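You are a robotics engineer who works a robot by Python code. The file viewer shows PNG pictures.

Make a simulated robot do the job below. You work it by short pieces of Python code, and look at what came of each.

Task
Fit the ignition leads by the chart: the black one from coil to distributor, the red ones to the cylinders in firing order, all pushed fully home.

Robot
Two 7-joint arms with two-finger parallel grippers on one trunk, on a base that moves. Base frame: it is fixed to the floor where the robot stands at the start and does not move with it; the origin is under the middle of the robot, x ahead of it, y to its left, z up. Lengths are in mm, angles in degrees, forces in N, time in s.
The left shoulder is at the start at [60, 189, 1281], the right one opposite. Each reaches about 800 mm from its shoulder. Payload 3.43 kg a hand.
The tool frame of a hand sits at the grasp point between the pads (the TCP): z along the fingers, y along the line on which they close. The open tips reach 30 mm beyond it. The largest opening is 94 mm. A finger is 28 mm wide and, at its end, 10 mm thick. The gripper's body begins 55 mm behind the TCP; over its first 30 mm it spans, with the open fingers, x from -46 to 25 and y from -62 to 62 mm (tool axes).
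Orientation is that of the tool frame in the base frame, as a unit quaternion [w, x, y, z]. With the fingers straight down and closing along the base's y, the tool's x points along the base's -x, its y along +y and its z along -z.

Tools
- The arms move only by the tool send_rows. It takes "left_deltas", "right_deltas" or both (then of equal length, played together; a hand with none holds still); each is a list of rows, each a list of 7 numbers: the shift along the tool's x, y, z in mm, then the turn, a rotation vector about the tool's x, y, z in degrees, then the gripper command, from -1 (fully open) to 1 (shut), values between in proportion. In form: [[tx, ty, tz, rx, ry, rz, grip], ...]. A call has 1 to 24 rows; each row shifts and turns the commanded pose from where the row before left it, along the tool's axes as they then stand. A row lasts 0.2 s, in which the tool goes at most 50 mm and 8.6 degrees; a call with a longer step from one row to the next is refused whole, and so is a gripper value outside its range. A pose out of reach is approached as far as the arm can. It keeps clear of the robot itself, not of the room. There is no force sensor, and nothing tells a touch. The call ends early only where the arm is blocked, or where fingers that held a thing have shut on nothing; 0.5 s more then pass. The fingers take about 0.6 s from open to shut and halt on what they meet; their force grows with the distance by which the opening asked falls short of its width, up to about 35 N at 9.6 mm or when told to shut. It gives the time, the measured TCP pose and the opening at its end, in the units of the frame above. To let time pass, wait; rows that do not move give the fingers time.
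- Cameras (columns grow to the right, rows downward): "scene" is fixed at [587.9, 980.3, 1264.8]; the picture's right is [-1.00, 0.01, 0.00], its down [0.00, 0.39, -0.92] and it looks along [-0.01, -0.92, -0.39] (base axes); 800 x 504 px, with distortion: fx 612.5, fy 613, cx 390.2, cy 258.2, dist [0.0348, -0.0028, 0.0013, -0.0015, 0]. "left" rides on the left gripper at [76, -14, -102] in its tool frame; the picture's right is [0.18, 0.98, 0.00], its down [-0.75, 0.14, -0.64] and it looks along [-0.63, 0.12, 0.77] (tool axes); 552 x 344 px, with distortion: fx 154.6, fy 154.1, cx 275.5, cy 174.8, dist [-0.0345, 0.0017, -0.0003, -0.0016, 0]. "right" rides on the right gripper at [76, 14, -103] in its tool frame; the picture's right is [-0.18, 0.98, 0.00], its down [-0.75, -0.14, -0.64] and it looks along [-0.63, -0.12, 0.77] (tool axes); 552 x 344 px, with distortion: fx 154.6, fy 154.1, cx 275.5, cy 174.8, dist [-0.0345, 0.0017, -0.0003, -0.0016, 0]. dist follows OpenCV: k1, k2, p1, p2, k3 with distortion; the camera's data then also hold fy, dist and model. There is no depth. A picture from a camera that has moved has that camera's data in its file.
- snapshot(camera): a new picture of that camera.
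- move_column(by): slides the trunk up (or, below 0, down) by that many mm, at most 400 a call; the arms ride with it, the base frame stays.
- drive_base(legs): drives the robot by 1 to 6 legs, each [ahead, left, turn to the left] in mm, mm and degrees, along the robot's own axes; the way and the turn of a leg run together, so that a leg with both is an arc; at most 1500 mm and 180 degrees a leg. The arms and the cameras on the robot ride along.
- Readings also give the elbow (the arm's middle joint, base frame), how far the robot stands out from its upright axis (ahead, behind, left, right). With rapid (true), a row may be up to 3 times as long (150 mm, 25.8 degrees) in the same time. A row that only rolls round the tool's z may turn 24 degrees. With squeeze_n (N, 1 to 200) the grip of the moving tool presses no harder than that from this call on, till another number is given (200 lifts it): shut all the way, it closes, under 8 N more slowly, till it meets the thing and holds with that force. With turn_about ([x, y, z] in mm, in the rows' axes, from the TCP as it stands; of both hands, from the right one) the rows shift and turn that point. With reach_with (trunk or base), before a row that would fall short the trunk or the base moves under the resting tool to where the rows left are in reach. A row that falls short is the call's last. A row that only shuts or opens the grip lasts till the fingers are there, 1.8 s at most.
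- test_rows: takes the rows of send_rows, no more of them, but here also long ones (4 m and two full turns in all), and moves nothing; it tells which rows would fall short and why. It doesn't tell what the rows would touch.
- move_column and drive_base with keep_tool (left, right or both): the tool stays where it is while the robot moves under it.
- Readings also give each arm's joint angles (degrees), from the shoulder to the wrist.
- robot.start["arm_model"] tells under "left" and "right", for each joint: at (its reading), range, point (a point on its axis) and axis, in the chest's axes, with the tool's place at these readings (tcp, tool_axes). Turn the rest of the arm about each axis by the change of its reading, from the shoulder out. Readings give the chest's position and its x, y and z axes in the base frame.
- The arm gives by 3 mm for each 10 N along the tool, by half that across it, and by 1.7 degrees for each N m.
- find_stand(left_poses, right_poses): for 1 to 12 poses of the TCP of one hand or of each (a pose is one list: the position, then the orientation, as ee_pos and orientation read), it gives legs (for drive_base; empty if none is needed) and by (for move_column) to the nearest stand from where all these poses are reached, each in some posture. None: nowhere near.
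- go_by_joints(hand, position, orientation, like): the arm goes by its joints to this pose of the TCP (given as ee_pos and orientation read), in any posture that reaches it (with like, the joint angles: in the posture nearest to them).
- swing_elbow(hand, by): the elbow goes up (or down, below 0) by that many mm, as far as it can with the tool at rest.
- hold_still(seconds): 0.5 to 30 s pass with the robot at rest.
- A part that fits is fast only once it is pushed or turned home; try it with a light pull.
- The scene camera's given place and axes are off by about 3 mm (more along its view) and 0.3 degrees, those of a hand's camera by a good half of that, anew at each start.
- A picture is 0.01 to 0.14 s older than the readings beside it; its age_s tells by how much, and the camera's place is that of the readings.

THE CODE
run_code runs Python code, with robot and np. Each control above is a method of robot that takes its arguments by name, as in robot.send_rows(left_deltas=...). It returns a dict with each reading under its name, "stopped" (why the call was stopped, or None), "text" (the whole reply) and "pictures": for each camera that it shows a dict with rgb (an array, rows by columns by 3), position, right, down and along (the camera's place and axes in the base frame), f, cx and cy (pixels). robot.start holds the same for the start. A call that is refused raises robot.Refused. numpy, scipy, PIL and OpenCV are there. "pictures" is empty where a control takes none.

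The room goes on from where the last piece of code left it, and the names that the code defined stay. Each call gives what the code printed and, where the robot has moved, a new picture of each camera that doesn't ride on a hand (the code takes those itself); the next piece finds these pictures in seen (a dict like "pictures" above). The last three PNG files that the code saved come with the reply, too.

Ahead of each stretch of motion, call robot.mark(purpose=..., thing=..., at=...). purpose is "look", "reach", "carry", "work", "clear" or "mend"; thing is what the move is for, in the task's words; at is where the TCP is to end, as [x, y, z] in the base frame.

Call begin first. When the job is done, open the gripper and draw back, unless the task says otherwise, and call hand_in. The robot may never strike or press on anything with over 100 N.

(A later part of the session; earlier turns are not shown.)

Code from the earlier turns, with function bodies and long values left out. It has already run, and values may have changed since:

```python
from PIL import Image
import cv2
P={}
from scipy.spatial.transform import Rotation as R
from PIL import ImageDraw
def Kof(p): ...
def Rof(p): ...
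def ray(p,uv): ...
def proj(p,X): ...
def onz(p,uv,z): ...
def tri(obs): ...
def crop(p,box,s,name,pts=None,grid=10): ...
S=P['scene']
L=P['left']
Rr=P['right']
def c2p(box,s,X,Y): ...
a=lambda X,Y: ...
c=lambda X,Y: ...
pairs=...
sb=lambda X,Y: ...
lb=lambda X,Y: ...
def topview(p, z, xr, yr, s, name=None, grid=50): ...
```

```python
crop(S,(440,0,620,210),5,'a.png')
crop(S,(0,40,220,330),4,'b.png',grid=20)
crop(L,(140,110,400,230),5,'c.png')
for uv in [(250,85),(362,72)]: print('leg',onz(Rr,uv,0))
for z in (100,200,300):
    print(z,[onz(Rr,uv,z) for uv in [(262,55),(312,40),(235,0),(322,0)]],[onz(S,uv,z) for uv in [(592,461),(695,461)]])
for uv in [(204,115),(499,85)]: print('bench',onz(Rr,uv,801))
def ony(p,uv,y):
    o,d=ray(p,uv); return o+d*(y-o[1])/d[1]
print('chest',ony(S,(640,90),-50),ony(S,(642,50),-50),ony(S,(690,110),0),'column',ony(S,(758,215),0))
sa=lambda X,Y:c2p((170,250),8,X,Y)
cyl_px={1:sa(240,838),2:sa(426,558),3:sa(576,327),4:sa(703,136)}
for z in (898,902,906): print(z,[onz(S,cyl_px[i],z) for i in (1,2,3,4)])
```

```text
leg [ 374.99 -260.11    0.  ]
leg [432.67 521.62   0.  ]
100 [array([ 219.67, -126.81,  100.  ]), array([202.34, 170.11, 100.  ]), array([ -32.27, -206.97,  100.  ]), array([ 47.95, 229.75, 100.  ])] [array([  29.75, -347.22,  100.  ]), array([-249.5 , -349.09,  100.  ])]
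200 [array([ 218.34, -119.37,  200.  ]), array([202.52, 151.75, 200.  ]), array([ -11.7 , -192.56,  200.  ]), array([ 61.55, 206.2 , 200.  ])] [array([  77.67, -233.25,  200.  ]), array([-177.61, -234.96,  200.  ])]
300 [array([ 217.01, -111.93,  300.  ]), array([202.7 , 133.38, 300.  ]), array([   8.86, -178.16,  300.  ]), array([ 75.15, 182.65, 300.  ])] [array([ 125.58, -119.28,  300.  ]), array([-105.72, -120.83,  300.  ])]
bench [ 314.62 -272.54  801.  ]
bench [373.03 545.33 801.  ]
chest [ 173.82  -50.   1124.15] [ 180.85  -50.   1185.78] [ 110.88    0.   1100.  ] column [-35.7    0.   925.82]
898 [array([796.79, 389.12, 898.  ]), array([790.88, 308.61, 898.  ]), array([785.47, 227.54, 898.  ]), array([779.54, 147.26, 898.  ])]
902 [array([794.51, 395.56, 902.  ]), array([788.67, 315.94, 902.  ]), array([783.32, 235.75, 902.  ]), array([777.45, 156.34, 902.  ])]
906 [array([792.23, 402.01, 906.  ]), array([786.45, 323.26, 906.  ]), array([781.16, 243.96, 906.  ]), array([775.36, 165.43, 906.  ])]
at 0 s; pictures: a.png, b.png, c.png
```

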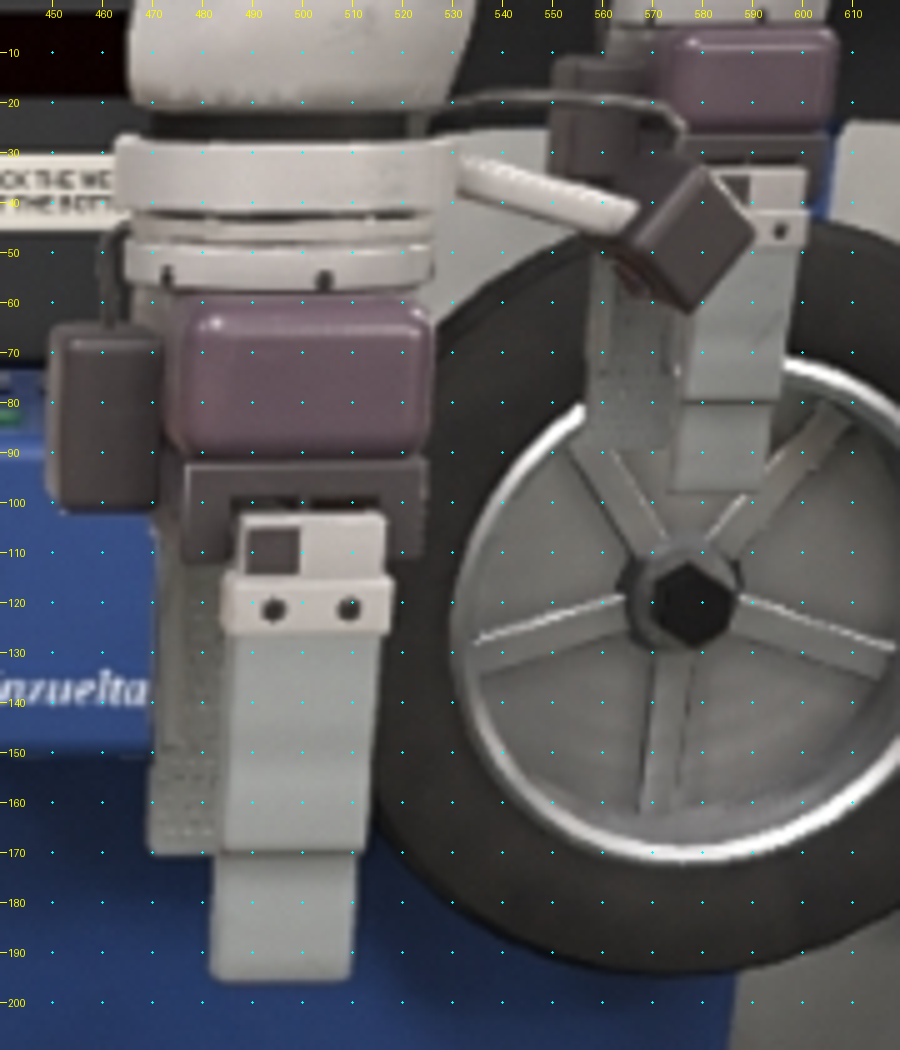

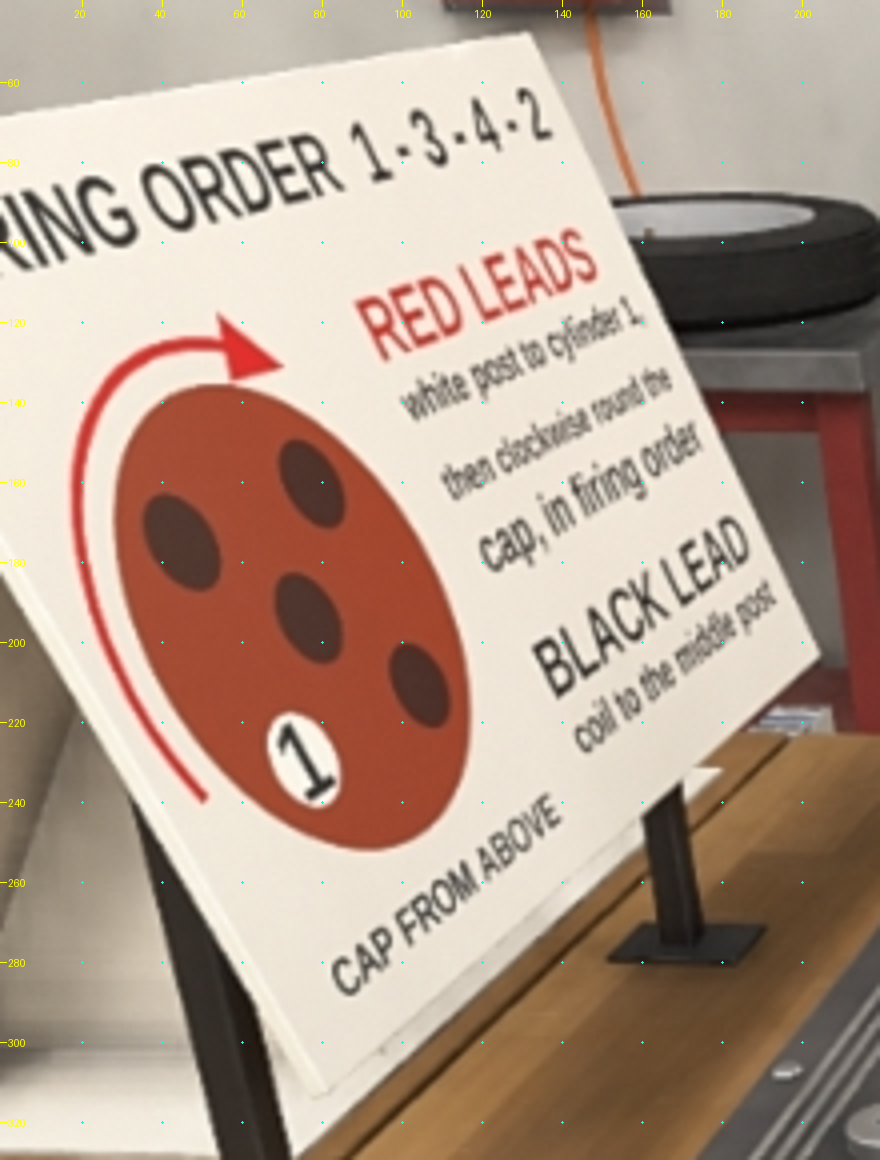

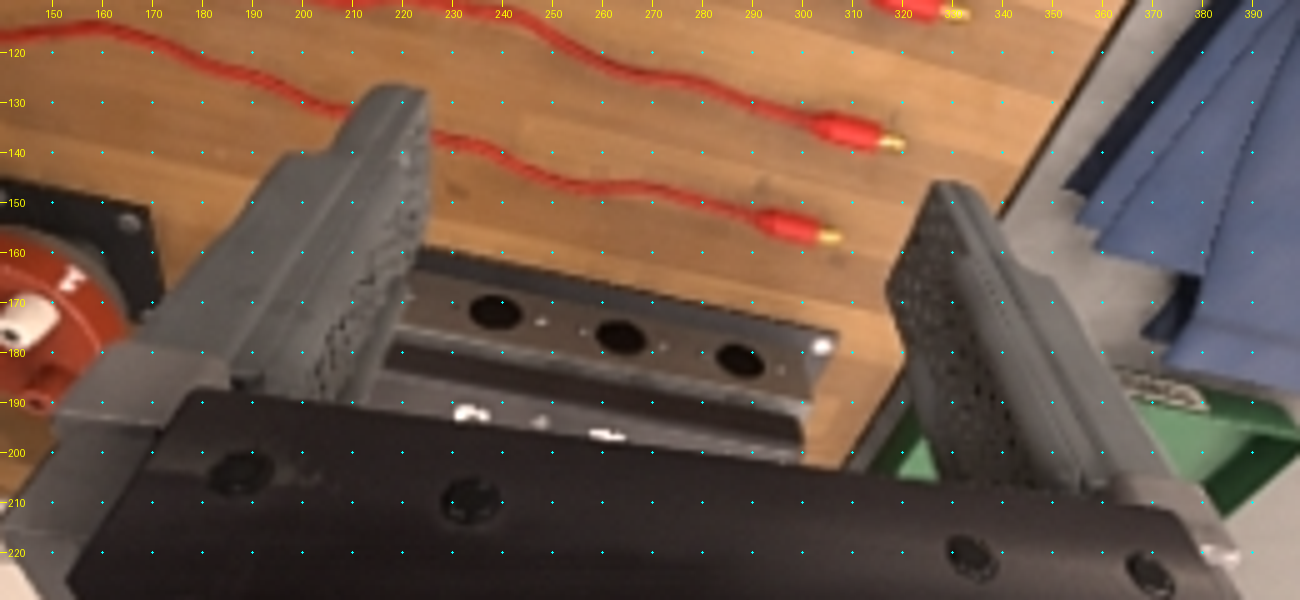

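```python
from scipy.optimize import least_squares
AM=robot.start['arm_model']
def fk(h,q):
    m=AM[h];Rm=np.eye(3);t=np.zeros(3);pts=[]
    for i in range(7):
        ax=np.array(m['axis'][i]);ax=ax/np.linalg.norm(ax);p=np.array(m['point'][i])
        pts.append(Rm@p+t)
        Ri=R.from_rotvec(ax*np.radians(q[i]-m['at'][i])).as_matrix()
        t=Rm@(p-Ri@p)+t;Rm=Rm@Ri
    return Rm@np.array(m['tcp'])+t, Rm@np.array(m['tool_axes']).T, np.array(pts)
def ik(h,pos,Rm,chest,q0=None,w=0.02):
    m=AM[h];rg=np.array(m['range']);q0=np.array(m['at'] if q0 is None else q0,float)
    q0=np.clip(q0,rg[:,0]+.1,rg[:,1]-.1)
    def f(q):
        p,Rq,_=fk(h,q); return np.r_[p+chest-pos,200*R.from_matrix(Rq@Rm.T).as_rotvec(),w*(q-q0)]
    s=least_squares(f,q0,bounds=(rg[:,0],rg[:,1]),max_nfev=60)
    return s.x,np.linalg.norm(s.fun[:6])
UP=np.array([0,0,1.])
def Rpick(adeg,th):
    a=np.array([np.cos(np.radians(adeg)),np.sin(np.radians(adeg)),0]);t=np.radians(th)
    z=a*np.sin(t)-UP*np.cos(t);x=a*np.cos(t)+UP*np.sin(t);return np.array([x,np.cross(z,x),z]).T
def Rins(hdeg,th):
    hh=np.array([np.cos(np.radians(hdeg)),np.sin(np.radians(hdeg)),0]);t=np.radians(th)
    z=hh*np.cos(t)-UP*np.sin(t);x=-hh*np.sin(t)-UP*np.cos(t);return np.array([x,np.cross(z,x),z]).T
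def Gtool(th,d=7.0):
    t=np.radians(th);return np.array([-14+d*np.sin(t),0,30-d*np.cos(t)])
plugsL={'K':(444,336),'A':(635,410),'B':(568,425),'C':(494,431),'D':(424,429)}
plugsR={'K':(408,-128),'A':(580,-233),'B':(526,-220),'C':(446,-215),'D':(374,-215)}
sock={'mid':(744.5,-33.7,902.7),'coil':(751.6,-211.6,923),'p1':(719.7,-4.2,902.7),'p3':(773.4,-8.9,902.7),'p4':(768.8,-61.4,902.7),'p2':(716.1,-58.4,902.7),'c1':(794.5,395.6,902),'c2':(788.7,315.9,902),'c3':(783.3,235.8,902),'c4':(777.5,156.3,902)}
def survey(chest,th):
    chest=np.array(chest,float);print('chest',chest,'th',th)
    for h,pl,ad in (('left',plugsL,86),('right',plugsR,-94)):
        for k in 'KAD':
            Rm=Rpick(ad,th);pos=np.r_[pl[k],810]-Rm@Gtool(th)
            s=1 if h=='left' else -1
            out=[]
            for q0 in ([0,40,30,90,70,-50,-0],[0,40,30,90,-70,-50,0],[0,40,30,90,70,50,0],[0,40,30,90,-70,50,0]):
                q,e=ik(h,pos,Rm,chest,q0)
                if e<3 and not any(np.abs(q-o).max()<30 for o in out): out.append(q)
            print(h,k,[o.round(0) for o in out])
    for h,k,hd in (('left','mid',-20),('right','coil',5),('right','p1',0),('right','p3',-25),('right','p4',25),('right','p2',20),('left','c1',10),('left','c4',-10)):
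        Rm=Rins(hd,th);pos=np.array(sock[k])+UP*50-Rm@Gtool(th);q,e=ik(h,pos,Rm,chest);print(h,k,q.round(0),round(e,1))
survey((100,0,1281),55)
survey((100,0,1180),55)
```

```text
chest [ 100.    0. 1281.] th 55
left K [array([ -8.,  61.,  81.,  32.,  98., -56., 172.]), array([ -8.,  75.,  41.,  73., -92.,  55.,  10.])]
left A [array([  5., 100.,  18.,  27., 106., -57., 137.]), array([  5., 109., -11.,  52., -78.,  55., -36.])]
left D [array([ 13.,  58.,  88.,  27.,  78., -53., 172.]), array([  13.,   61.,   74.,   44., -107.,   55.,    0.])]
right K [array([-43.,  77.,  42.,  50., 141., -63., 172.])]
right A [array([-18.,  97.,  18.,  34., 126., -71., 149.])]
right D [array([-35.,  60.,  84.,  27., 133., -61., 172.]), array([-35.,  80.,  31.,  80., -58.,  49.,  11.])]
left mid [-21.  70.   4.  73.  13.  -2. -12.] 0.0
right coil [  4.  61.   8.  83. -36.  -9.  28.] 0.0
right p1 [-24.  70.  -2.  85.  66. -15. -45.] 0.1
right p3 [-26.  80.   5.  46. -49.  36.  89.] 0.0
right p4 [ -8.  75.  -5.  78. -83. -10.  69.] 0.2
right p2 [-11.  58.  17.  82. -24. -13.  16.] 0.0
left c1 [ 20.  76.   8.  51.  29.  12. -37.] 0.0
left c4 [ -1.  53.  48.  38.  36.   9. -44.] 0.1
chest [ 100.    0. 1180.] th 55
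left K [array([ -8.,  32.,  85.,  57.,  98., -56., 172.]), array([ -8.,  52.,  46.,  90., -92.,  55.,  10.])]
left A [array([  5.,  70.,  36.,  42., 104., -56., 141.]), array([  5.,  83.,   2.,  70., -81.,  55., -31.])]
left D [array([ 13.,  27.,  92.,  54.,  78., -53., 172.]), array([  13.,   35.,   77.,   68., -107.,   55.,    0.])]
right K [array([-43.,  54.,  48.,  68., 141., -63., 172.]), array([-43.,  82., -11., 108., -43.,  55.,  -1.])]
right A [array([-18.,  69.,  32.,  50., 126., -69., 152.])]
right D [array([-35.,  30.,  89.,  52., 133., -61., 172.]), array([-35.,  59.,  34.,  98., -58.,  49.,  11.])]
left mid [-21.  54.   7.  78.  -5.   6.   5.] 0.0
right coil [   4.   55.   -8.   98. -102.   -5.   94.] 0.4
right p1 [-24.  34.  44.  59. -53.  17.  71.] 0.1
right p3 [-26.  65.   5.  56. -45.  39.  83.] 0.0
right p4 [  -8.   61.   -6.   85. -123.  -11.  109.] 0.2
right p2 [-11.  51.   1.  98. -49.  -7.  42.] 0.1
left c1 [ 20.  64.   2.  64.  21.  17. -28.] 0.0
left c4 [ -1.  45.  27.  65.  33.  10. -40.] 0.1
at 0 s; pictures: none, as the robot has not moved
```

```python
def boxes(h,gap):
    g=gap/2;s=-1 if h=='left' else 1
    B=[]
    for sg in (1,-1):
        for (z0,z1,t) in ((0,30,10),(-45,0,16),(-65,-45,20)):
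            ys=sorted([sg*g,sg*(g+t)]);B.append(((-14,ys[0],z0),(14,ys[1],z1)))
    B.append(((-25,-55,-125),(25,55,-55)));B.append(((-46,-35,-110),(-25,35,-62)))
    B.append(((-40,-40,-260),(40,40,-125)))
    B.append(((66,s*14-16,-128),(100,s*14+16,-92)))
    return B
def cylpts(c,r,z0,z1):
    return np.array([[c[0]+r*np.cos(t),c[1]+r*np.sin(t),z] for t in np.linspace(0,6.283,36) for z in np.linspace(z0,z1,max(2,int((z1-z0)/2)))])
def bootpts(k):
    c=sock[k];return np.vstack([cylpts(c,8.5,c[2],c[2]+30),cylpts(c,6,c[2]+30,c[2]+35),cylpts(c,3.5,c[2]+35,c[2]+45)])
def clear(h,pos,Rm,gap,pts):
    q=(pts-pos)@Rm;best=1e9
    for lo,hi in boxes(h,gap):
        d=np.maximum(np.array(lo)-q,q-np.array(hi));dd=np.where((d<0).all(1),d.max(1),np.linalg.norm(np.maximum(d,0),axis=1));best=min(best,dd.min())
    return best
for th in (45,50,55):
  print('th',th)
  for k,others in (('p1',['mid']),('p3',['mid','p1']),('p3',['mid']),('p4',['mid','p1','p3']),('p2',['mid','p1','p3','p4'])):
    pts=np.vstack([bootpts(o) for o in others]+[cylpts(sock[o],10,878,902.7) for o in ('mid','p1','p2','p3','p4') if o!=k])
    row=[]
    for hd in range(-80,81,10):
        Rm=Rins(hd,th);pos=np.array(sock[k])+UP*20-Rm@Gtool(th)
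        row.append(f"{hd}:{clear('right',pos,Rm,16,pts):.0f}/{clear('right',pos,Rm,24,pts):.0f}")
    print(k,len(others),' '.join(row))
```

```text
th 45
p1 1 -80:18/18 -70:21/21 -60:23/23 -50:24/25 -40:23/23 -30:21/21 -20:18/18 -10:15/14 0:13/11 10:11/8 20:11/7 30:11/7 40:12/8 50:11/7 60:7/4 70:2/-0 80:-2/-4
p3 2 -80:11/8 -70:10/7 -60:11/7 -50:6/2 -40:-1/-3 -30:-5/-8 -20:-6/-5 -10:-2/-4 0:-6/-8 10:-8/-8 20:-8/-8 30:-6/-3 40:-1/2 50:-6/-3 60:-8/-7 70:-8/-8 80:-6/-8
p3 1 -80:11/8 -70:10/7 -60:11/7 -50:12/8 -40:10/7 -30:7/4 -20:3/-0 -10:-2/-4 0:-6/-8 10:-8/-8 20:-8/-7 30:-6/-3 40:-1/3 50:-6/-3 60:-8/-7 70:-8/-8 80:-6/-8
p4 3 -80:-8/-8 -70:-8/-8 -60:-6/-4 -50:-1/1 -40:-6/-2 -30:-8/-6 -20:-8/-8 -10:-7/-8 0:-3/-5 10:1/-1 20:6/2 30:9/5 40:10/6 50:10/6 60:9/5 70:9/6 80:11/9
p2 4 -80:-6/-4 -70:-6/-8 -60:-1/-3 -50:5/1 -40:11/7 -30:10/6 -20:10/7 -10:12/10 0:14/13 10:17/17 20:20/20 30:21/22 40:23/24 50:22/22 60:20/20 70:17/17 80:14/14
th 50
p1 1 -80:18/18 -70:21/21 -60:23/23 -50:24/25 -40:23/23 -30:21/21 -20:18/18 -10:15/14 0:13/11 10:11/8 20:11/7 30:11/7 40:12/8 50:11/7 60:8/5 70:3/0 80:-1/-4
p3 2 -80:11/8 -70:10/7 -60:11/7 -50:6/2 -40:1/-1 -30:-3/-4 -20:-2/-2 -10:-1/-4 0:-5/-7 10:-8/-8 20:-8/-7 30:-5/-2 40:-1/2 50:-4/-2 60:-8/-6 70:-8/-8 80:-6/-7
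p3 1 -80:11/8 -70:10/7 -60:11/7 -50:12/8 -40:11/7 -30:8/4 -20:4/0 -10:-1/-4 0:-5/-7 10:-8/-8 20:-8/-7 30:-5/-2 40:-1/3 50:-4/-2 60:-8/-6 70:-8/-8 80:-6/-7
p4 3 -80:-8/-8 -70:-8/-7 -60:-5/-3 -50:-1/1 -40:-4/-2 -30:-7/-6 -20:-8/-8 -10:-6/-8 0:-2/-4 10:2/-1 20:6/3 30:10/6 40:10/6 50:10/6 60:9/5 70:9/6 80:11/9
p2 4 -80:-1/-1 -70:-3/-3 -60:1/-1 -50:5/1 -40:11/7 -30:10/6 -20:10/7 -10:12/10 0:14/13 10:17/17 20:20/20 30:21/22 40:23/24 50:22/22 60:20/20 70:17/17 80:14/14
th 55
p1 1 -80:18/18 -70:21/21 -60:23/23 -50:24/25 -40:23/23 -30:21/21 -20:18/18 -10:15/14 0:13/11 10:11/8 20:11/7 30:11/7 40:12/8 50:11/7 60:8/5 70:4/1 80:-0/-3
p3 2 -80:11/8 -70:10/7 -60:11/7 -50:6/2 -40:3/-1 -30:1/1 -20:3/1 -10:-0/-3 0:-4/-7 10:-8/-8 20:-8/-5 30:-3/-1 40:0/2 50:-3/-1 60:-8/-4 70:-8/-8 80:-4/-7
p3 1 -80:11/8 -70:10/7 -60:11/7 -50:12/8 -40:11/7 -30:8/4 -20:4/1 -10:-0/-3 0:-4/-7 10:-8/-8 20:-8/-5 30:-3/-1 40:0/4 50:-3/-1 60:-8/-4 70:-8/-8 80:-4/-7
p4 3 -80:-8/-8 -70:-8/-5 -60:-4/-1 -50:-0/1 -40:-3/-1 -30:-7/-5 -20:-8/-8 -10:-5/-8 0:-2/-4 10:2/-0 20:7/3 30:9/5 40:10/6 50:10/6 60:9/5 70:9/6 80:11/9
p2 4 -80:3/0 -70:1/1 -60:3/-1 -50:6/2 -40:11/7 -30:10/6 -20:10/7 -10:12/10 0:14/13 10:17/17 20:20/20 30:21/22 40:23/24 50:22/22 60:20/20 70:17/17 80:14/14
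at 0 s; pictures: none, as the robot has not moved
```

```python
def q2R(q): return R.from_quat([q[1],q[2],q[3],q[0]]).as_matrix()
def R2q(M): q=R.from_matrix(M).as_quat(); return [q[3],q[0],q[1],q[2]]
last=robot.start
def meas(h,r=None):
    r=r or last; return np.array(r[h+'_ee_pos'],float),q2R(r[h+'_orientation'])
def rows_from(p0,poses,grips):
    p,M=p0;rows=[]
    for (p1,M1),g in zip(poses,grips):
        rows.append([*map(float,M.T@(p1-p)),*map(float,np.degrees(R.from_matrix(M.T@M1).as_rotvec())),float(g)]);p,M=p1,M1
    return rows
def ppick(xy,ad,th,dz=0):
    M=Rpick(ad,th);return np.r_[xy[0],xy[1],810+dz]-M@Gtool(th),M
def pins(k,hd,th,dz=0):
    M=Rins(hd,th);return np.array(sock[k])+UP*(20+dz)-M@Gtool(th),M
def vtest(Lp,Rp,off):
    off=np.array(off,float)
    l=rows_from(meas('left'),[(p-off,M) for p,M in Lp],[0]*len(Lp));r=rows_from(meas('right'),[(p-off,M) for p,M in Rp],[0]*len(Rp))
    return robot.test_rows(left_deltas=l,right_deltas=r)
plan=[('K','mid',-45,'coil',15),('A','c1',-20,'p1',-25),('B','c3',-35,'p3',-58),('C','c4',-35,'p4',35),('D','c2',-25,'p2',25)]
for off,th in (((110,110,0),45),((110,110,-50),48)):
    print('=====',off,th)
    for k,sl,hl,sr,hr in plan:
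        Lp=[ppick(plugsL[k],86,th,60),ppick(plugsL[k],86,th),ppick(plugsL[k],86,th,80),pins(sl,hl,th,40),pins(sl,hl,th)]
        Rp=[ppick(plugsR[k],-94,th,60),ppick(plugsR[k],-94,th),ppick(plugsR[k],-94,th,80),pins(sr,hr,th,40),pins(sr,hr,th)]
        r=vtest(Lp,Rp,off);print(k,r['text'])
print(r.keys())
```

```text
===== (110, 110, 0) 45
K every row is in reach
A every row is in reach
B right hand would fall short: row 4, 5 (row 4: joint 6 at its end (1 is at the shoulder); short by 10.0 mm and 5.0 degrees; another posture of the arm reaches the last pose; with reach_with the robot looks for a place from which the rows are in reach)
C every row is in reach
D every row is in reach
===== (110, 110, -50) 48
K every row is in reach
A every row is in reach
B right hand would fall short: row 4, 5 (row 4: joint 6 at its end (1 is at the shoulder); short by 9.0 mm and 4.0 degrees; another posture of the arm reaches the last pose; with reach_with the robot looks for a place from which the rows are in reach)
C every row is in reach
D every row is in reach
dict_keys(['stopped', 'text', 'every row is in reach', 'pictures'])
at 0 s; pictures: scene
```

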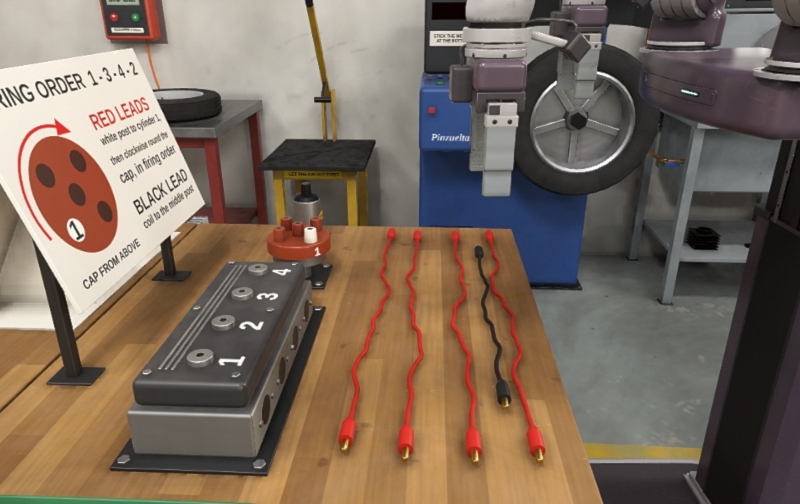

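```python
def fulltest(off,th,plan=plan,dzs=(40,0)):
    print('=====',off,th)
    for k,sl,hl,sr,hr in plan:
        Lp=[ppick(plugsL[k],86,th,60),ppick(plugsL[k],86,th),ppick(plugsL[k],86,th,80),pins(sl,hl,th,dzs[0]),pins(sl,hl,th,dzs[1])]
        Rp=[ppick(plugsR[k],-94,th,60),ppick(plugsR[k],-94,th),ppick(plugsR[k],-94,th,80),pins(sr,hr,th,dzs[0]),pins(sr,hr,th,dzs[1])]
        r=vtest(Lp,Rp,off)
        if not r['text'].startswith('every'): print(k,r['text'].replace('with reach_with the robot looks for a place from which the rows are in reach',''))
for off,th in (((130,150,0),45),((130,150,0),48),((130,150,0),50),((150,130,0),48),((150,170,0),48),((110,180,0),48),((130,150,30),48)): fulltest(off,th)
```

```text
===== (130, 150, 0) 45
C right hand would fall short: row 4 (row 4: the arm can't take that pose from this posture; short by 159.0 mm and 47.0 degrees; another posture of the arm reaches the last pose; )
===== (130, 150, 0) 48
===== (130, 150, 0) 50
A left hand would fall short: row 2, 3 (row 2: joint 6 at its end (1 is at the shoulder); short by 50.0 mm and 0.0 degrees; another posture of the arm reaches the last pose; )
===== (150, 130, 0) 48
===== (150, 170, 0) 48
C right hand would fall short: row 4 (row 4: the arm can't take that pose from this posture; short by 146.0 mm and 44.0 degrees; another posture of the arm reaches the last pose; )
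===== (110, 180, 0) 48
K right hand would fall short: row 4 (row 4: the arm can't take that pose from this posture; short by 140.0 mm and 44.0 degrees; another posture of the arm reaches the last pose; )
A left hand would fall short: row 1, 2, 3 (row 1: joint 6 at its end (1 is at the shoulder); short by 25.0 mm and 11.0 degrees; another posture of the arm reaches the last pose; )
===== (130, 150, 30) 48
C right hand would fall short: row 4 (row 4: the arm can't take that pose from this posture; short by 145.0 mm and 44.0 degrees; another posture of the arm reaches the last pose; )
at 0 s; pictures: scene
```

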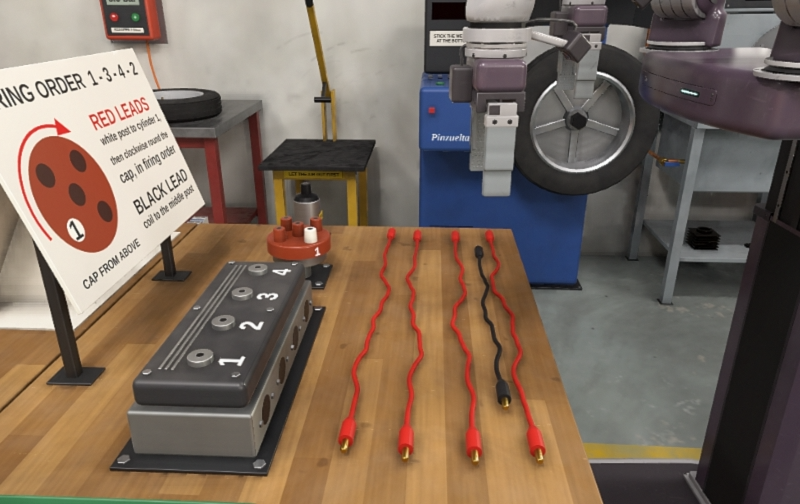

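```python
LOG=[]
def snap(tag,n=1):
    d={'tag':tag}
    for c in ['scene','left','right']:
        ims=[]
        for i in range(n):
            r=robot.snapshot(camera=c);p=dict(r['pictures'][c]);ims.append(p['rgb'].astype(float))
        p['rgb']=np.round(np.mean(ims,0)).astype(np.uint8);d[c]=p
    d['read']=last;LOG.append(d);return d
LOG.append(dict(tag='start',read=robot.start,**P))
robot.mark(purpose='reach',thing='black ignition lead',at=[615,450,1105])
last=robot.drive_base(legs=[[140,140,0]])
print(last['text'])
D1=snap('driven')
def big(p,name,s=2):
    im=Image.fromarray(p['rgb']);im.resize((im.width*s,im.height*s),Image.LANCZOS).save(name)
big(D1['left'],'a.png');big(D1['right'],'b.png')
def camrel(d,h):
    p,M=meas(h,d['read']);c=d[h];return M.T@(c['position']-p),Rof(c)@M
for d in LOG:
    for h in ('left','right'): print(d['tag'],h,camrel(d,h)[0],np.degrees(R.from_matrix(camrel(d,h)[1]).as_rotvec()))
```

```text
time_s: 2.2
left_ee_pos: [615.2, 449.4, 1104.2]
left_orientation: [-0.001, 0.001, 1.0, 0.0]
left_finger_gap: 94.2
left_joint angles: [16.3, 38.0, 5.4, 97.2, 0.1, 39.5, -16.4]
left_elbow: [421.9, 391.5, 1498.1]
right_ee_pos: [421.6, 84.5, 1149.3]
right_orientation: [-0.001, 0.0, 1.0, -0.001]
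right_finger_gap: 93.7
right_joint angles: [-31.2, 2.2, 19.2, 129.9, -0.1, 28.7, 31.2]
right_elbow: [282.1, -0.5, 1577.8]
trunk travel left (down, up): [-853.0, 137.0]
robot x, y, heading: [141.0, 139.9, -0.1]
stands out: [526.0, 230.0, 372.0, 278.0]
chest position: [141.3, 140.6, 1280.8]
chest axes: [[1.0, 0.0, -0.0013], [0.0, 1.0, -0.0006], [0.0013, 0.0006, 1.0]]
start left [  76.38  -13.64 -103.77] [ 33.23  27.61 -75.78]
start right [  77.2    13.9  -101.53] [ 28.99  34.9  -96.07]
driven left [  77.28  -13.65 -102.75] [ 33.16  27.53 -75.81]
driven right [  77.8    14.7  -100.47] [ 29.1   34.97 -96.16]
at 2 s; pictures: scene, a.png, b.png
```

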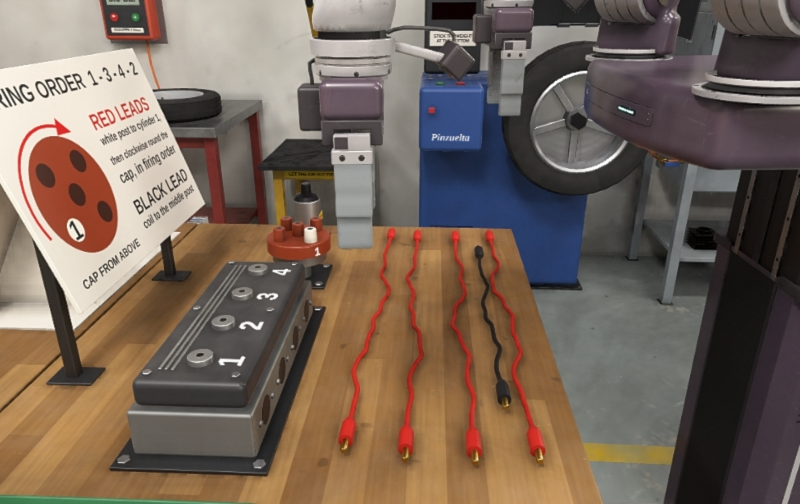

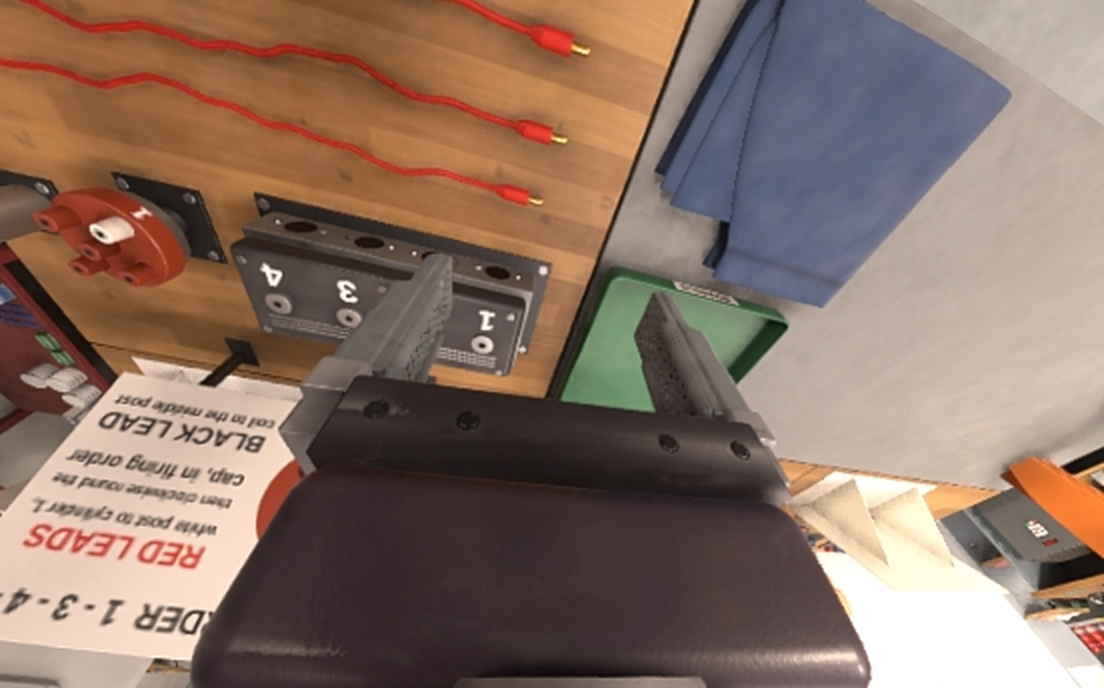

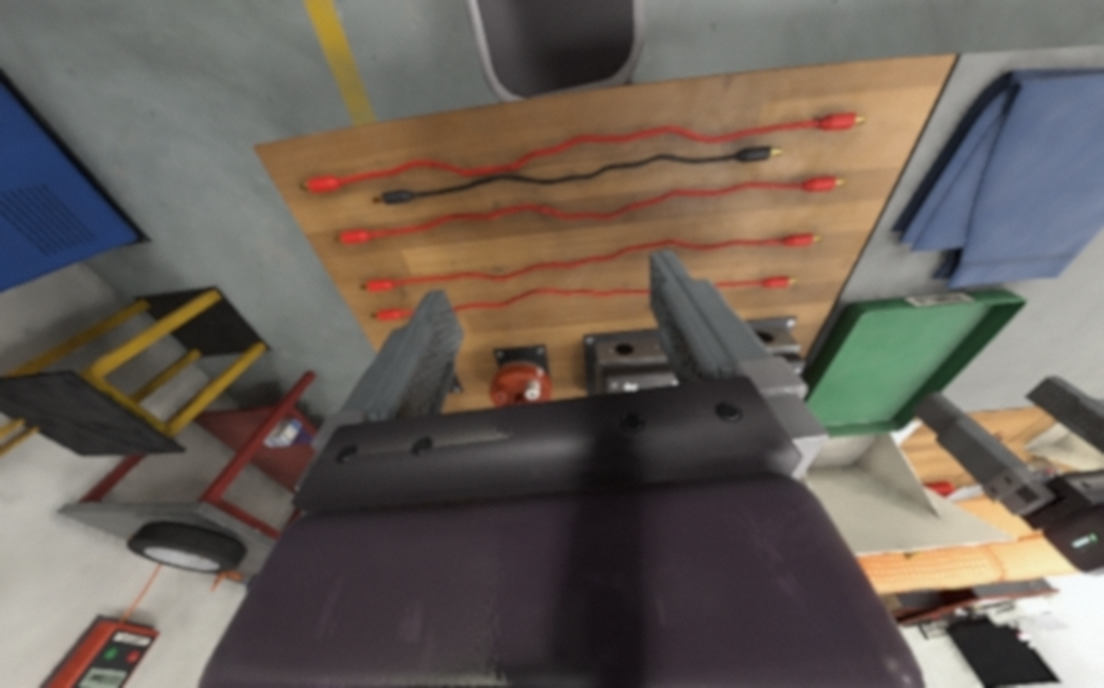

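```python
from scipy.interpolate import PchipInterpolator
from scipy.spatial.transform import Slerp
from scipy.ndimage import gaussian_filter1d
TH=47
CMD={h:meas(h) for h in ('left','right')};GR={'left':-1.,'right':-1.}
def gv(gap): return float(np.clip(1-2*gap/94.,-1,1))
def densepath(p0,way,nseg,N=60,smooth=0.18):
    W=[p0]+list(way);u=np.linspace(0,1,len(W));t=np.linspace(0,1,nseg*N+1)
    pos=np.stack([np.interp(t,u,[w[0][i] for w in W]) for i in range(3)],1)
    qs=Slerp(u,R.from_matrix([w[1] for w in W]))(t).as_quat()
    for i in range(1,len(qs)):
        if qs[i]@qs[i-1]<0: qs[i]*=-1
    X=np.hstack([pos,qs])
    if len(W)>2 and smooth:
        sg=smooth*len(t)/(len(W)-1);k=int(4*sg)+1
        Xp=np.vstack([2*X[0]-X[k:0:-1],X,2*X[-1]-X[-2:-k-2:-1]]);X=gaussian_filter1d(Xp,sg,axis=0)[k:-k]
    return X[:,:3],R.from_quat(X[:,3:])
def mkplan(Lw=None,Rw=None,gl=None,gr=None,v=42,w=8.0,nmin=1,smooth=0.18,gspan=(0,.6)):
    ways={h:x for h,x in (('left',Lw),('right',Rw)) if x};gs={'left':gl,'right':gr}
    nseg=max(len(x) for x in ways.values());dp={h:densepath(CMD[h],x,nseg,smooth=smooth) for h,x in ways.items()}
    cost=np.max([np.maximum(np.linalg.norm(np.diff(p,axis=0),axis=1)/v,np.degrees((r[:-1].inv()*r[1:]).magnitude())/w) for p,r in dp.values()],0)+1e-9
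    C=np.r_[0,np.cumsum(cost)];n=max(nmin,1)
    while True:
        wt=np.array([min(1,(i+1)/2.2,(n-i)/2.6) for i in range(n)])
        if wt.sum()>=C[-1]: break
        n+=1
    idx=np.interp(np.cumsum(wt)/wt.sum()*C[-1],C,np.arange(len(C)));out={}
    for h,(p,r) in dp.items():
        ii=np.clip(idx,0,len(C)-1);Ms=Slerp(np.arange(len(C)),r)(ii).as_matrix()
        poses=[(np.array([np.interp(i,np.arange(len(C)),p[:,k]) for k in range(3)]),M) for i,M in zip(ii,Ms)];poses[-1]=ways[h][-1]
        g1=GR[h] if gs[h] is None else gs[h]
        fr=np.clip(((np.arange(n)+1)/n-gspan[0])/(gspan[1]-gspan[0]),0,1)
        out[h]=(poses,list(GR[h]+(g1-GR[h])*fr))
    return out
def testplan(pl):
    n=len(next(iter(pl.values()))[0]);ii=np.unique(np.linspace(0,n-1,min(n,24)).round().astype(int))
    return n,robot.test_rows(**{h+'_deltas':rows_from(CMD[h],[ps[i] for i in ii],[g[i] for i in ii]) for h,(ps,g) in pl.items()})['text']
def jointsim(pl):
    for h,(ps,g) in pl.items():
        q=np.array(last[h+'_joint angles']);Q=[]
        for p,M in ps: q,e=ik(h,p,M,np.array(last['chest position']),q);Q.append(np.r_[q,e])
        Q=np.array(Q);print(h,'J5',Q[:,4].round(0),'\n J6',Q[:,5].round(0),'\n end',Q[-1].round(0),'maxerr',Q[:,7].max().round(1))
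def report():
    for h in ('left','right'):
        p,M=meas(h);print(h,'pos',p,'err',p-CMD[h][0],'rot',np.degrees(R.from_matrix(M@CMD[h][1].T).as_rotvec()),'gap',last[h+'_finger_gap'],'q',last[h+'_joint angles'])
    print('t',last['time_s'],'chest',last['chest position'],'stopped',last['stopped'])
def run(pl,quiet=False,**kw):
    global last
    n=len(next(iter(pl.values()))[0]);nc=int(np.ceil(n/24));cuts=np.linspace(0,n,nc+1).round().astype(int)
    for i0,i1 in zip(cuts[:-1],cuts[1:]):
        last=robot.send_rows(**{h+'_deltas':rows_from(CMD[h],ps[i0:i1],g[i0:i1]) for h,(ps,g) in pl.items()},**kw)
        for h,(ps,g) in pl.items(): CMD[h]=ps[i1-1];GR[h]=g[i1-1]
        if last['stopped']:
            print('STOPPED',last['text']);report()
            for h in pl: CMD[h]=meas(h)
            return False
    if not quiet: report()
    return True
pl=mkplan([ppick((446,333),86,TH,32)],[ppick((410,-126),-94,TH,32)],gv(34),gv(34))
print(testplan(pl));jointsim(pl)
```

```text
(15, 'every row is in reach')
left J5 [ -3.  -8. -14. -21. -29. -37. -44. -51. -57. -61. -65. -68. -69. -70.
 -70.] 
 J6 [39. 37. 35. 34. 33. 32. 32. 33. 34. 35. 37. 39. 41. 42. 42.] 
 end [-34.  68.  32.  90. -70.  42.  13.   0.] maxerr 0.0
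right J5 [ -1.  -4.  -8. -13. -19. -26. -34. -41. -49. -56. -62. -69. -74. -79.
 -81.] 
 J6 [29. 28. 27. 27. 26. 26. 27. 28. 29. 31. 33. 36. 39. 41. 42.] 
 end [-21.  61.  48.  87. -81.  42.  22.   0.] maxerr 0.0
at 2 s; pictures: scene
```

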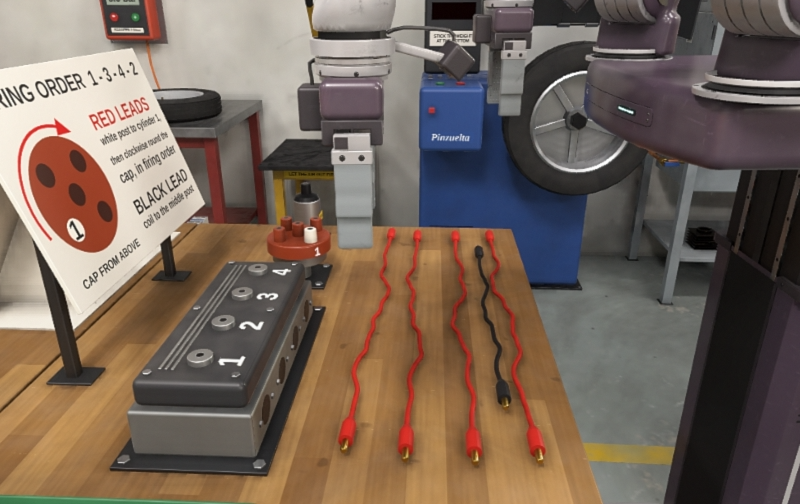

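```python
def mark(purpose,thing,pl,h=None):
    h=h or next(iter(pl));robot.mark(purpose=purpose,thing=thing,at=[round(float(x),1) for x in pl[h][0][-1][0]])
mark('reach','black ignition lead',pl)
run(pl)
D2=snap('Khover',3)
big(D2['left'],'a.png');big(D2['right'],'b.png')
for h in ('left','right'): print(h,camrel(D2,h)[0],np.degrees(R.from_matrix(camrel(D2,h)[1]).as_rotvec()))
print(last['text'])
```

```text
left pos [444.9 319.1 866.7] err [-0.24 -1.54  1.  ] rot [ 0.07  0.18 -0.08] gap 34.0 q [-34.2, 65.3, 36.3, 88.0, -68.4, 42.7, 12.1]
right pos [ 409.2 -115.9  865.2] err [-1.66 -2.26 -0.5 ] rot [ 0.04 -0.08 -0.03] gap 34.0 q [-20.9, 59.6, 49.5, 87.0, -81.1, 42.2, 22.2]
t 6.7 chest [142.2, 139.3, 1279.4] stopped None
left [  77.52  -15.35 -102.76] [ 33.3   27.72 -75.71]
right [  74.36   15.   -102.96] [ 28.94  35.   -95.99]
time_s: 6.7
left_ee_pos: [444.9, 319.1, 866.7]
left_orientation: [-0.273, 0.671, 0.624, 0.291]
left_finger_gap: 34.0
left_joint angles: [-34.2, 65.3, 36.3, 88.0, -68.4, 42.7, 12.1]
left_elbow: [440.3, 164.9, 1281.0]
right_ee_pos: [409.2, -115.9, 865.2]
right_orientation: [-0.291, -0.625, 0.671, -0.272]
right_finger_gap: 34.0
right_joint angles: [-20.9, 59.6, 49.5, 87.0, -81.1, 42.2, 22.2]
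right_elbow: [458.1, 48.4, 1274.6]
left joints allow a turn about the tool's z of: [10.0, -180.0]
right joints allow a turn about the tool's z of: [170.0, -200.0]
trunk travel left (down, up): [-853.0, 137.0]
robot x, y, heading: [140.9, 139.8, -0.1]
stands out: [389.0, 230.0, 279.0, 288.0]
chest position: [142.2, 139.3, 1279.4]
chest axes: [[1.0, 0.0, -0.0015], [0.0, 1.0, 0.0003], [0.0015, -0.0003, 1.0]]
at 7 s; pictures: scene, a.png, b.png
```

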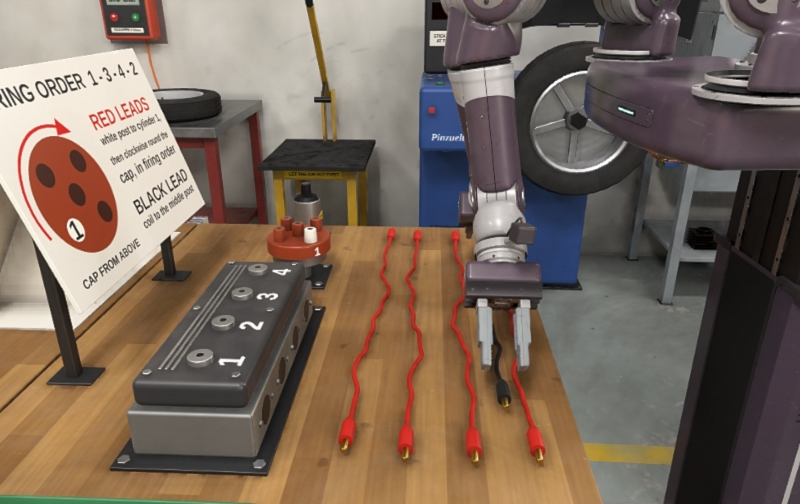

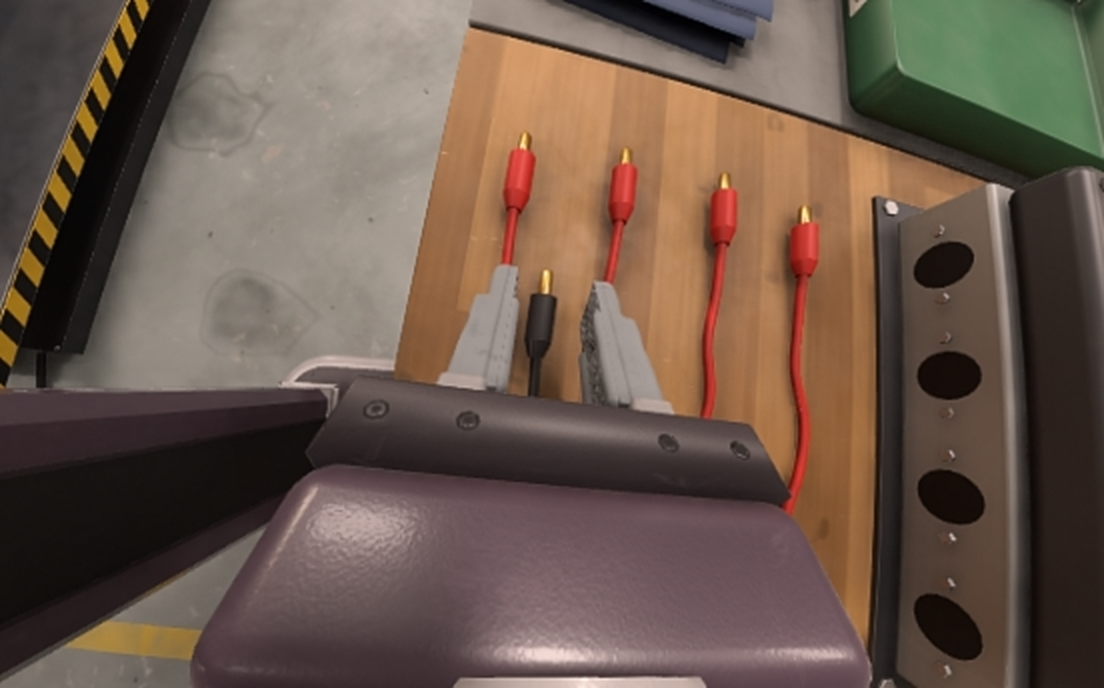

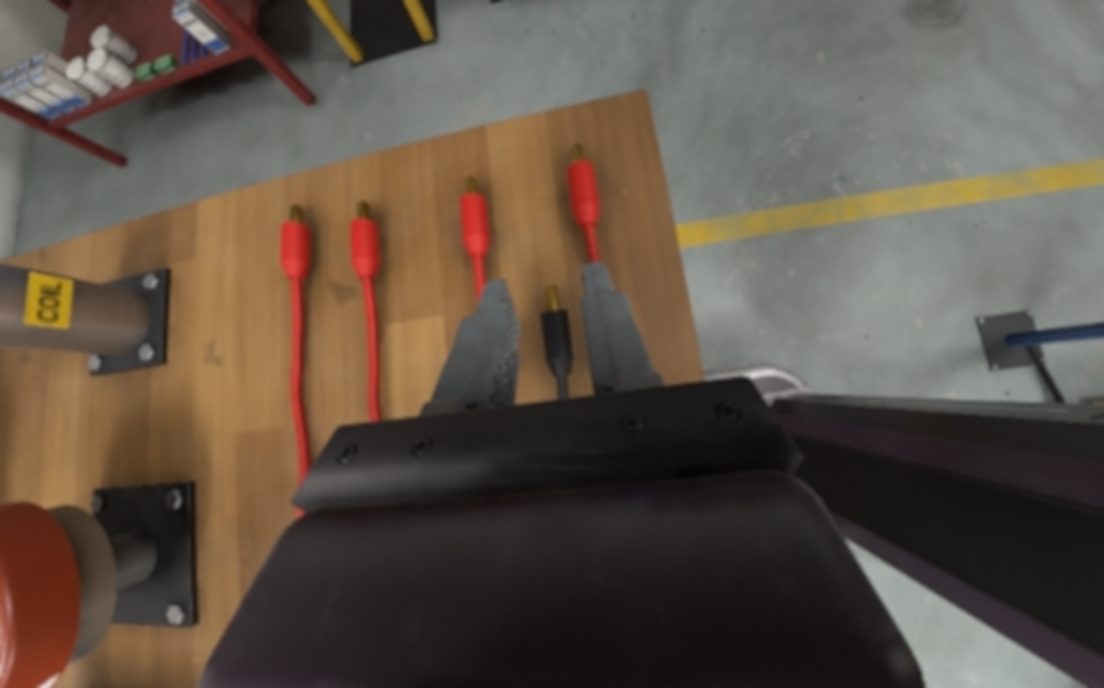

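```python
from scipy.ndimage import map_coordinates
from scipy.spatial import ConvexHull
DIM=dict(rb=8.3,lb=28.,lc=10.,rc=4.5,rp=3.4,lp=18.)
def circ(c,a,r,n=48):
    a=a/np.linalg.norm(a);u=np.cross(a,[1,0.01,0.02]);u/=np.linalg.norm(u);v=np.cross(a,u);t=np.linspace(0,2*np.pi,n,endpoint=False)
    return c+r*(np.outer(np.cos(t),u)+np.outer(np.sin(t),v))
def hull(p,pts):
    uv=proj(p,pts);return uv[ConvexHull(uv).vertices]
def plughulls(p,F,a,D=None):
    D=D or DIM
    b=hull(p,np.vstack([circ(F,a,D['rb']),circ(F-a*D['lb'],a,D['rb']),circ(F-a*(D['lb']+D['lc']),a,D['rc'])]))
    pn=hull(p,np.vstack([circ(F,a,D['rp']),circ(F+a*(D['lp']-2.5),a,D['rp']),circ(F+a*D['lp'],a,D['rp']-1.6)]))
    return b,pn
def overlay(p,center,hw,s,polys=(),pts=(),hh=None,label=''):
    hh=hh or hw;u,v=np.round(center).astype(int);box=(u-hw,v-hh,u+hw,v+hh)
    im=crop(p,box,s,None,grid=0);d=ImageDraw.Draw(im)
    for pg in polys:
        q=(np.array(pg)-[box[0],box[1]]+.5)*s;d.line([tuple(x) for x in np.vstack([q,q[:1]])],fill=(0,255,255),width=1)
    for pt in pts:
        X,Y=(np.array(pt)-[box[0],box[1]]+.5)*s;d.line([(X-3,Y),(X+3,Y)],fill=(0,255,0));d.line([(X,Y-3),(X,Y+3)],fill=(0,255,0))
    d.text((2,2),f'{label} {box[0]},{box[1]} x{s}',fill=(255,255,0));return im
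def montage(ims,cols,name):
    w=max(i.width for i in ims);h=max(i.height for i in ims);rows=(len(ims)+cols-1)//cols
    M=Image.new('RGB',(w*cols,h*rows))
    for k,i in enumerate(ims): M.paste(i,((k%cols)*w,(k//cols)*h))
    M.save(name)
def avec(deg,el=0): return np.array([np.cos(np.radians(deg))*np.cos(np.radians(el)),np.sin(np.radians(deg))*np.cos(np.radians(el)),np.sin(np.radians(el))])
PF={'AL':([635.8,427.8,810],86),'BL':([569.2,442.9,810],86),'CL':([494.8,448.4,810],86),'DL':([425.4,446.7,810],86),'KL':([445.1,353.2,810],86),
    'AR':([578,-247,810],-94),'BR':([524,-233,810],-94),'CR':([445,-227,810],-94),'DR':([373,-229,810],-94),'KR':([407,-141,810],-94)}
ims=[]
for k,(F,ad) in PF.items():
    p=D2['left' if k[1]=='L' else 'right'];F=np.array(F,float);a_=avec(ad)
    ims.append(overlay(p,proj(p,F-a_*10),16,8,plughulls(p,F,a_),hh=32,label=k))
montage(ims,5,'a.png')
# fingers
def fingerpolys(p,pose,gap):
    pos,M=pose;out=[]
    for sg in (1,-1):
        g=sg*gap/2
        out.append(proj(p,pos+np.array([[14,g,30],[14,g,-40],[-14,g,-40],[-14,g,30]])@M.T))
        out.append(proj(p,pos+np.array([[14,g,30],[14,g+sg*10,30],[14,g+sg*10,0],[14,g,0]])@M.T))
    return out
ims=[overlay(D2[h],(276,165),70,5,fingerpolys(D2[h],meas(h),34),hh=45) for h in ('left','right')]+[overlay(D1[h],(276,165),70,5,fingerpolys(D1[h],meas(h,D1['read']),94),hh=45) for h in ('left','right')]
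montage(ims,2,'b.png')
montage([overlay(D2['scene'],(503,365),45,8,fingerpolys(D2['scene'],meas('left'),34)+list(plughulls(D2['scene'],np.array(PF['KL'][0]),avec(86))),hh=55),overlay(D1['scene'],(355,205),45,8,fingerpolys(D1['scene'],meas('left',D1['read']),94),hh=55)],2,'c.png')
```

```text
at 7 s; pictures: a.png, b.png, c.png
```

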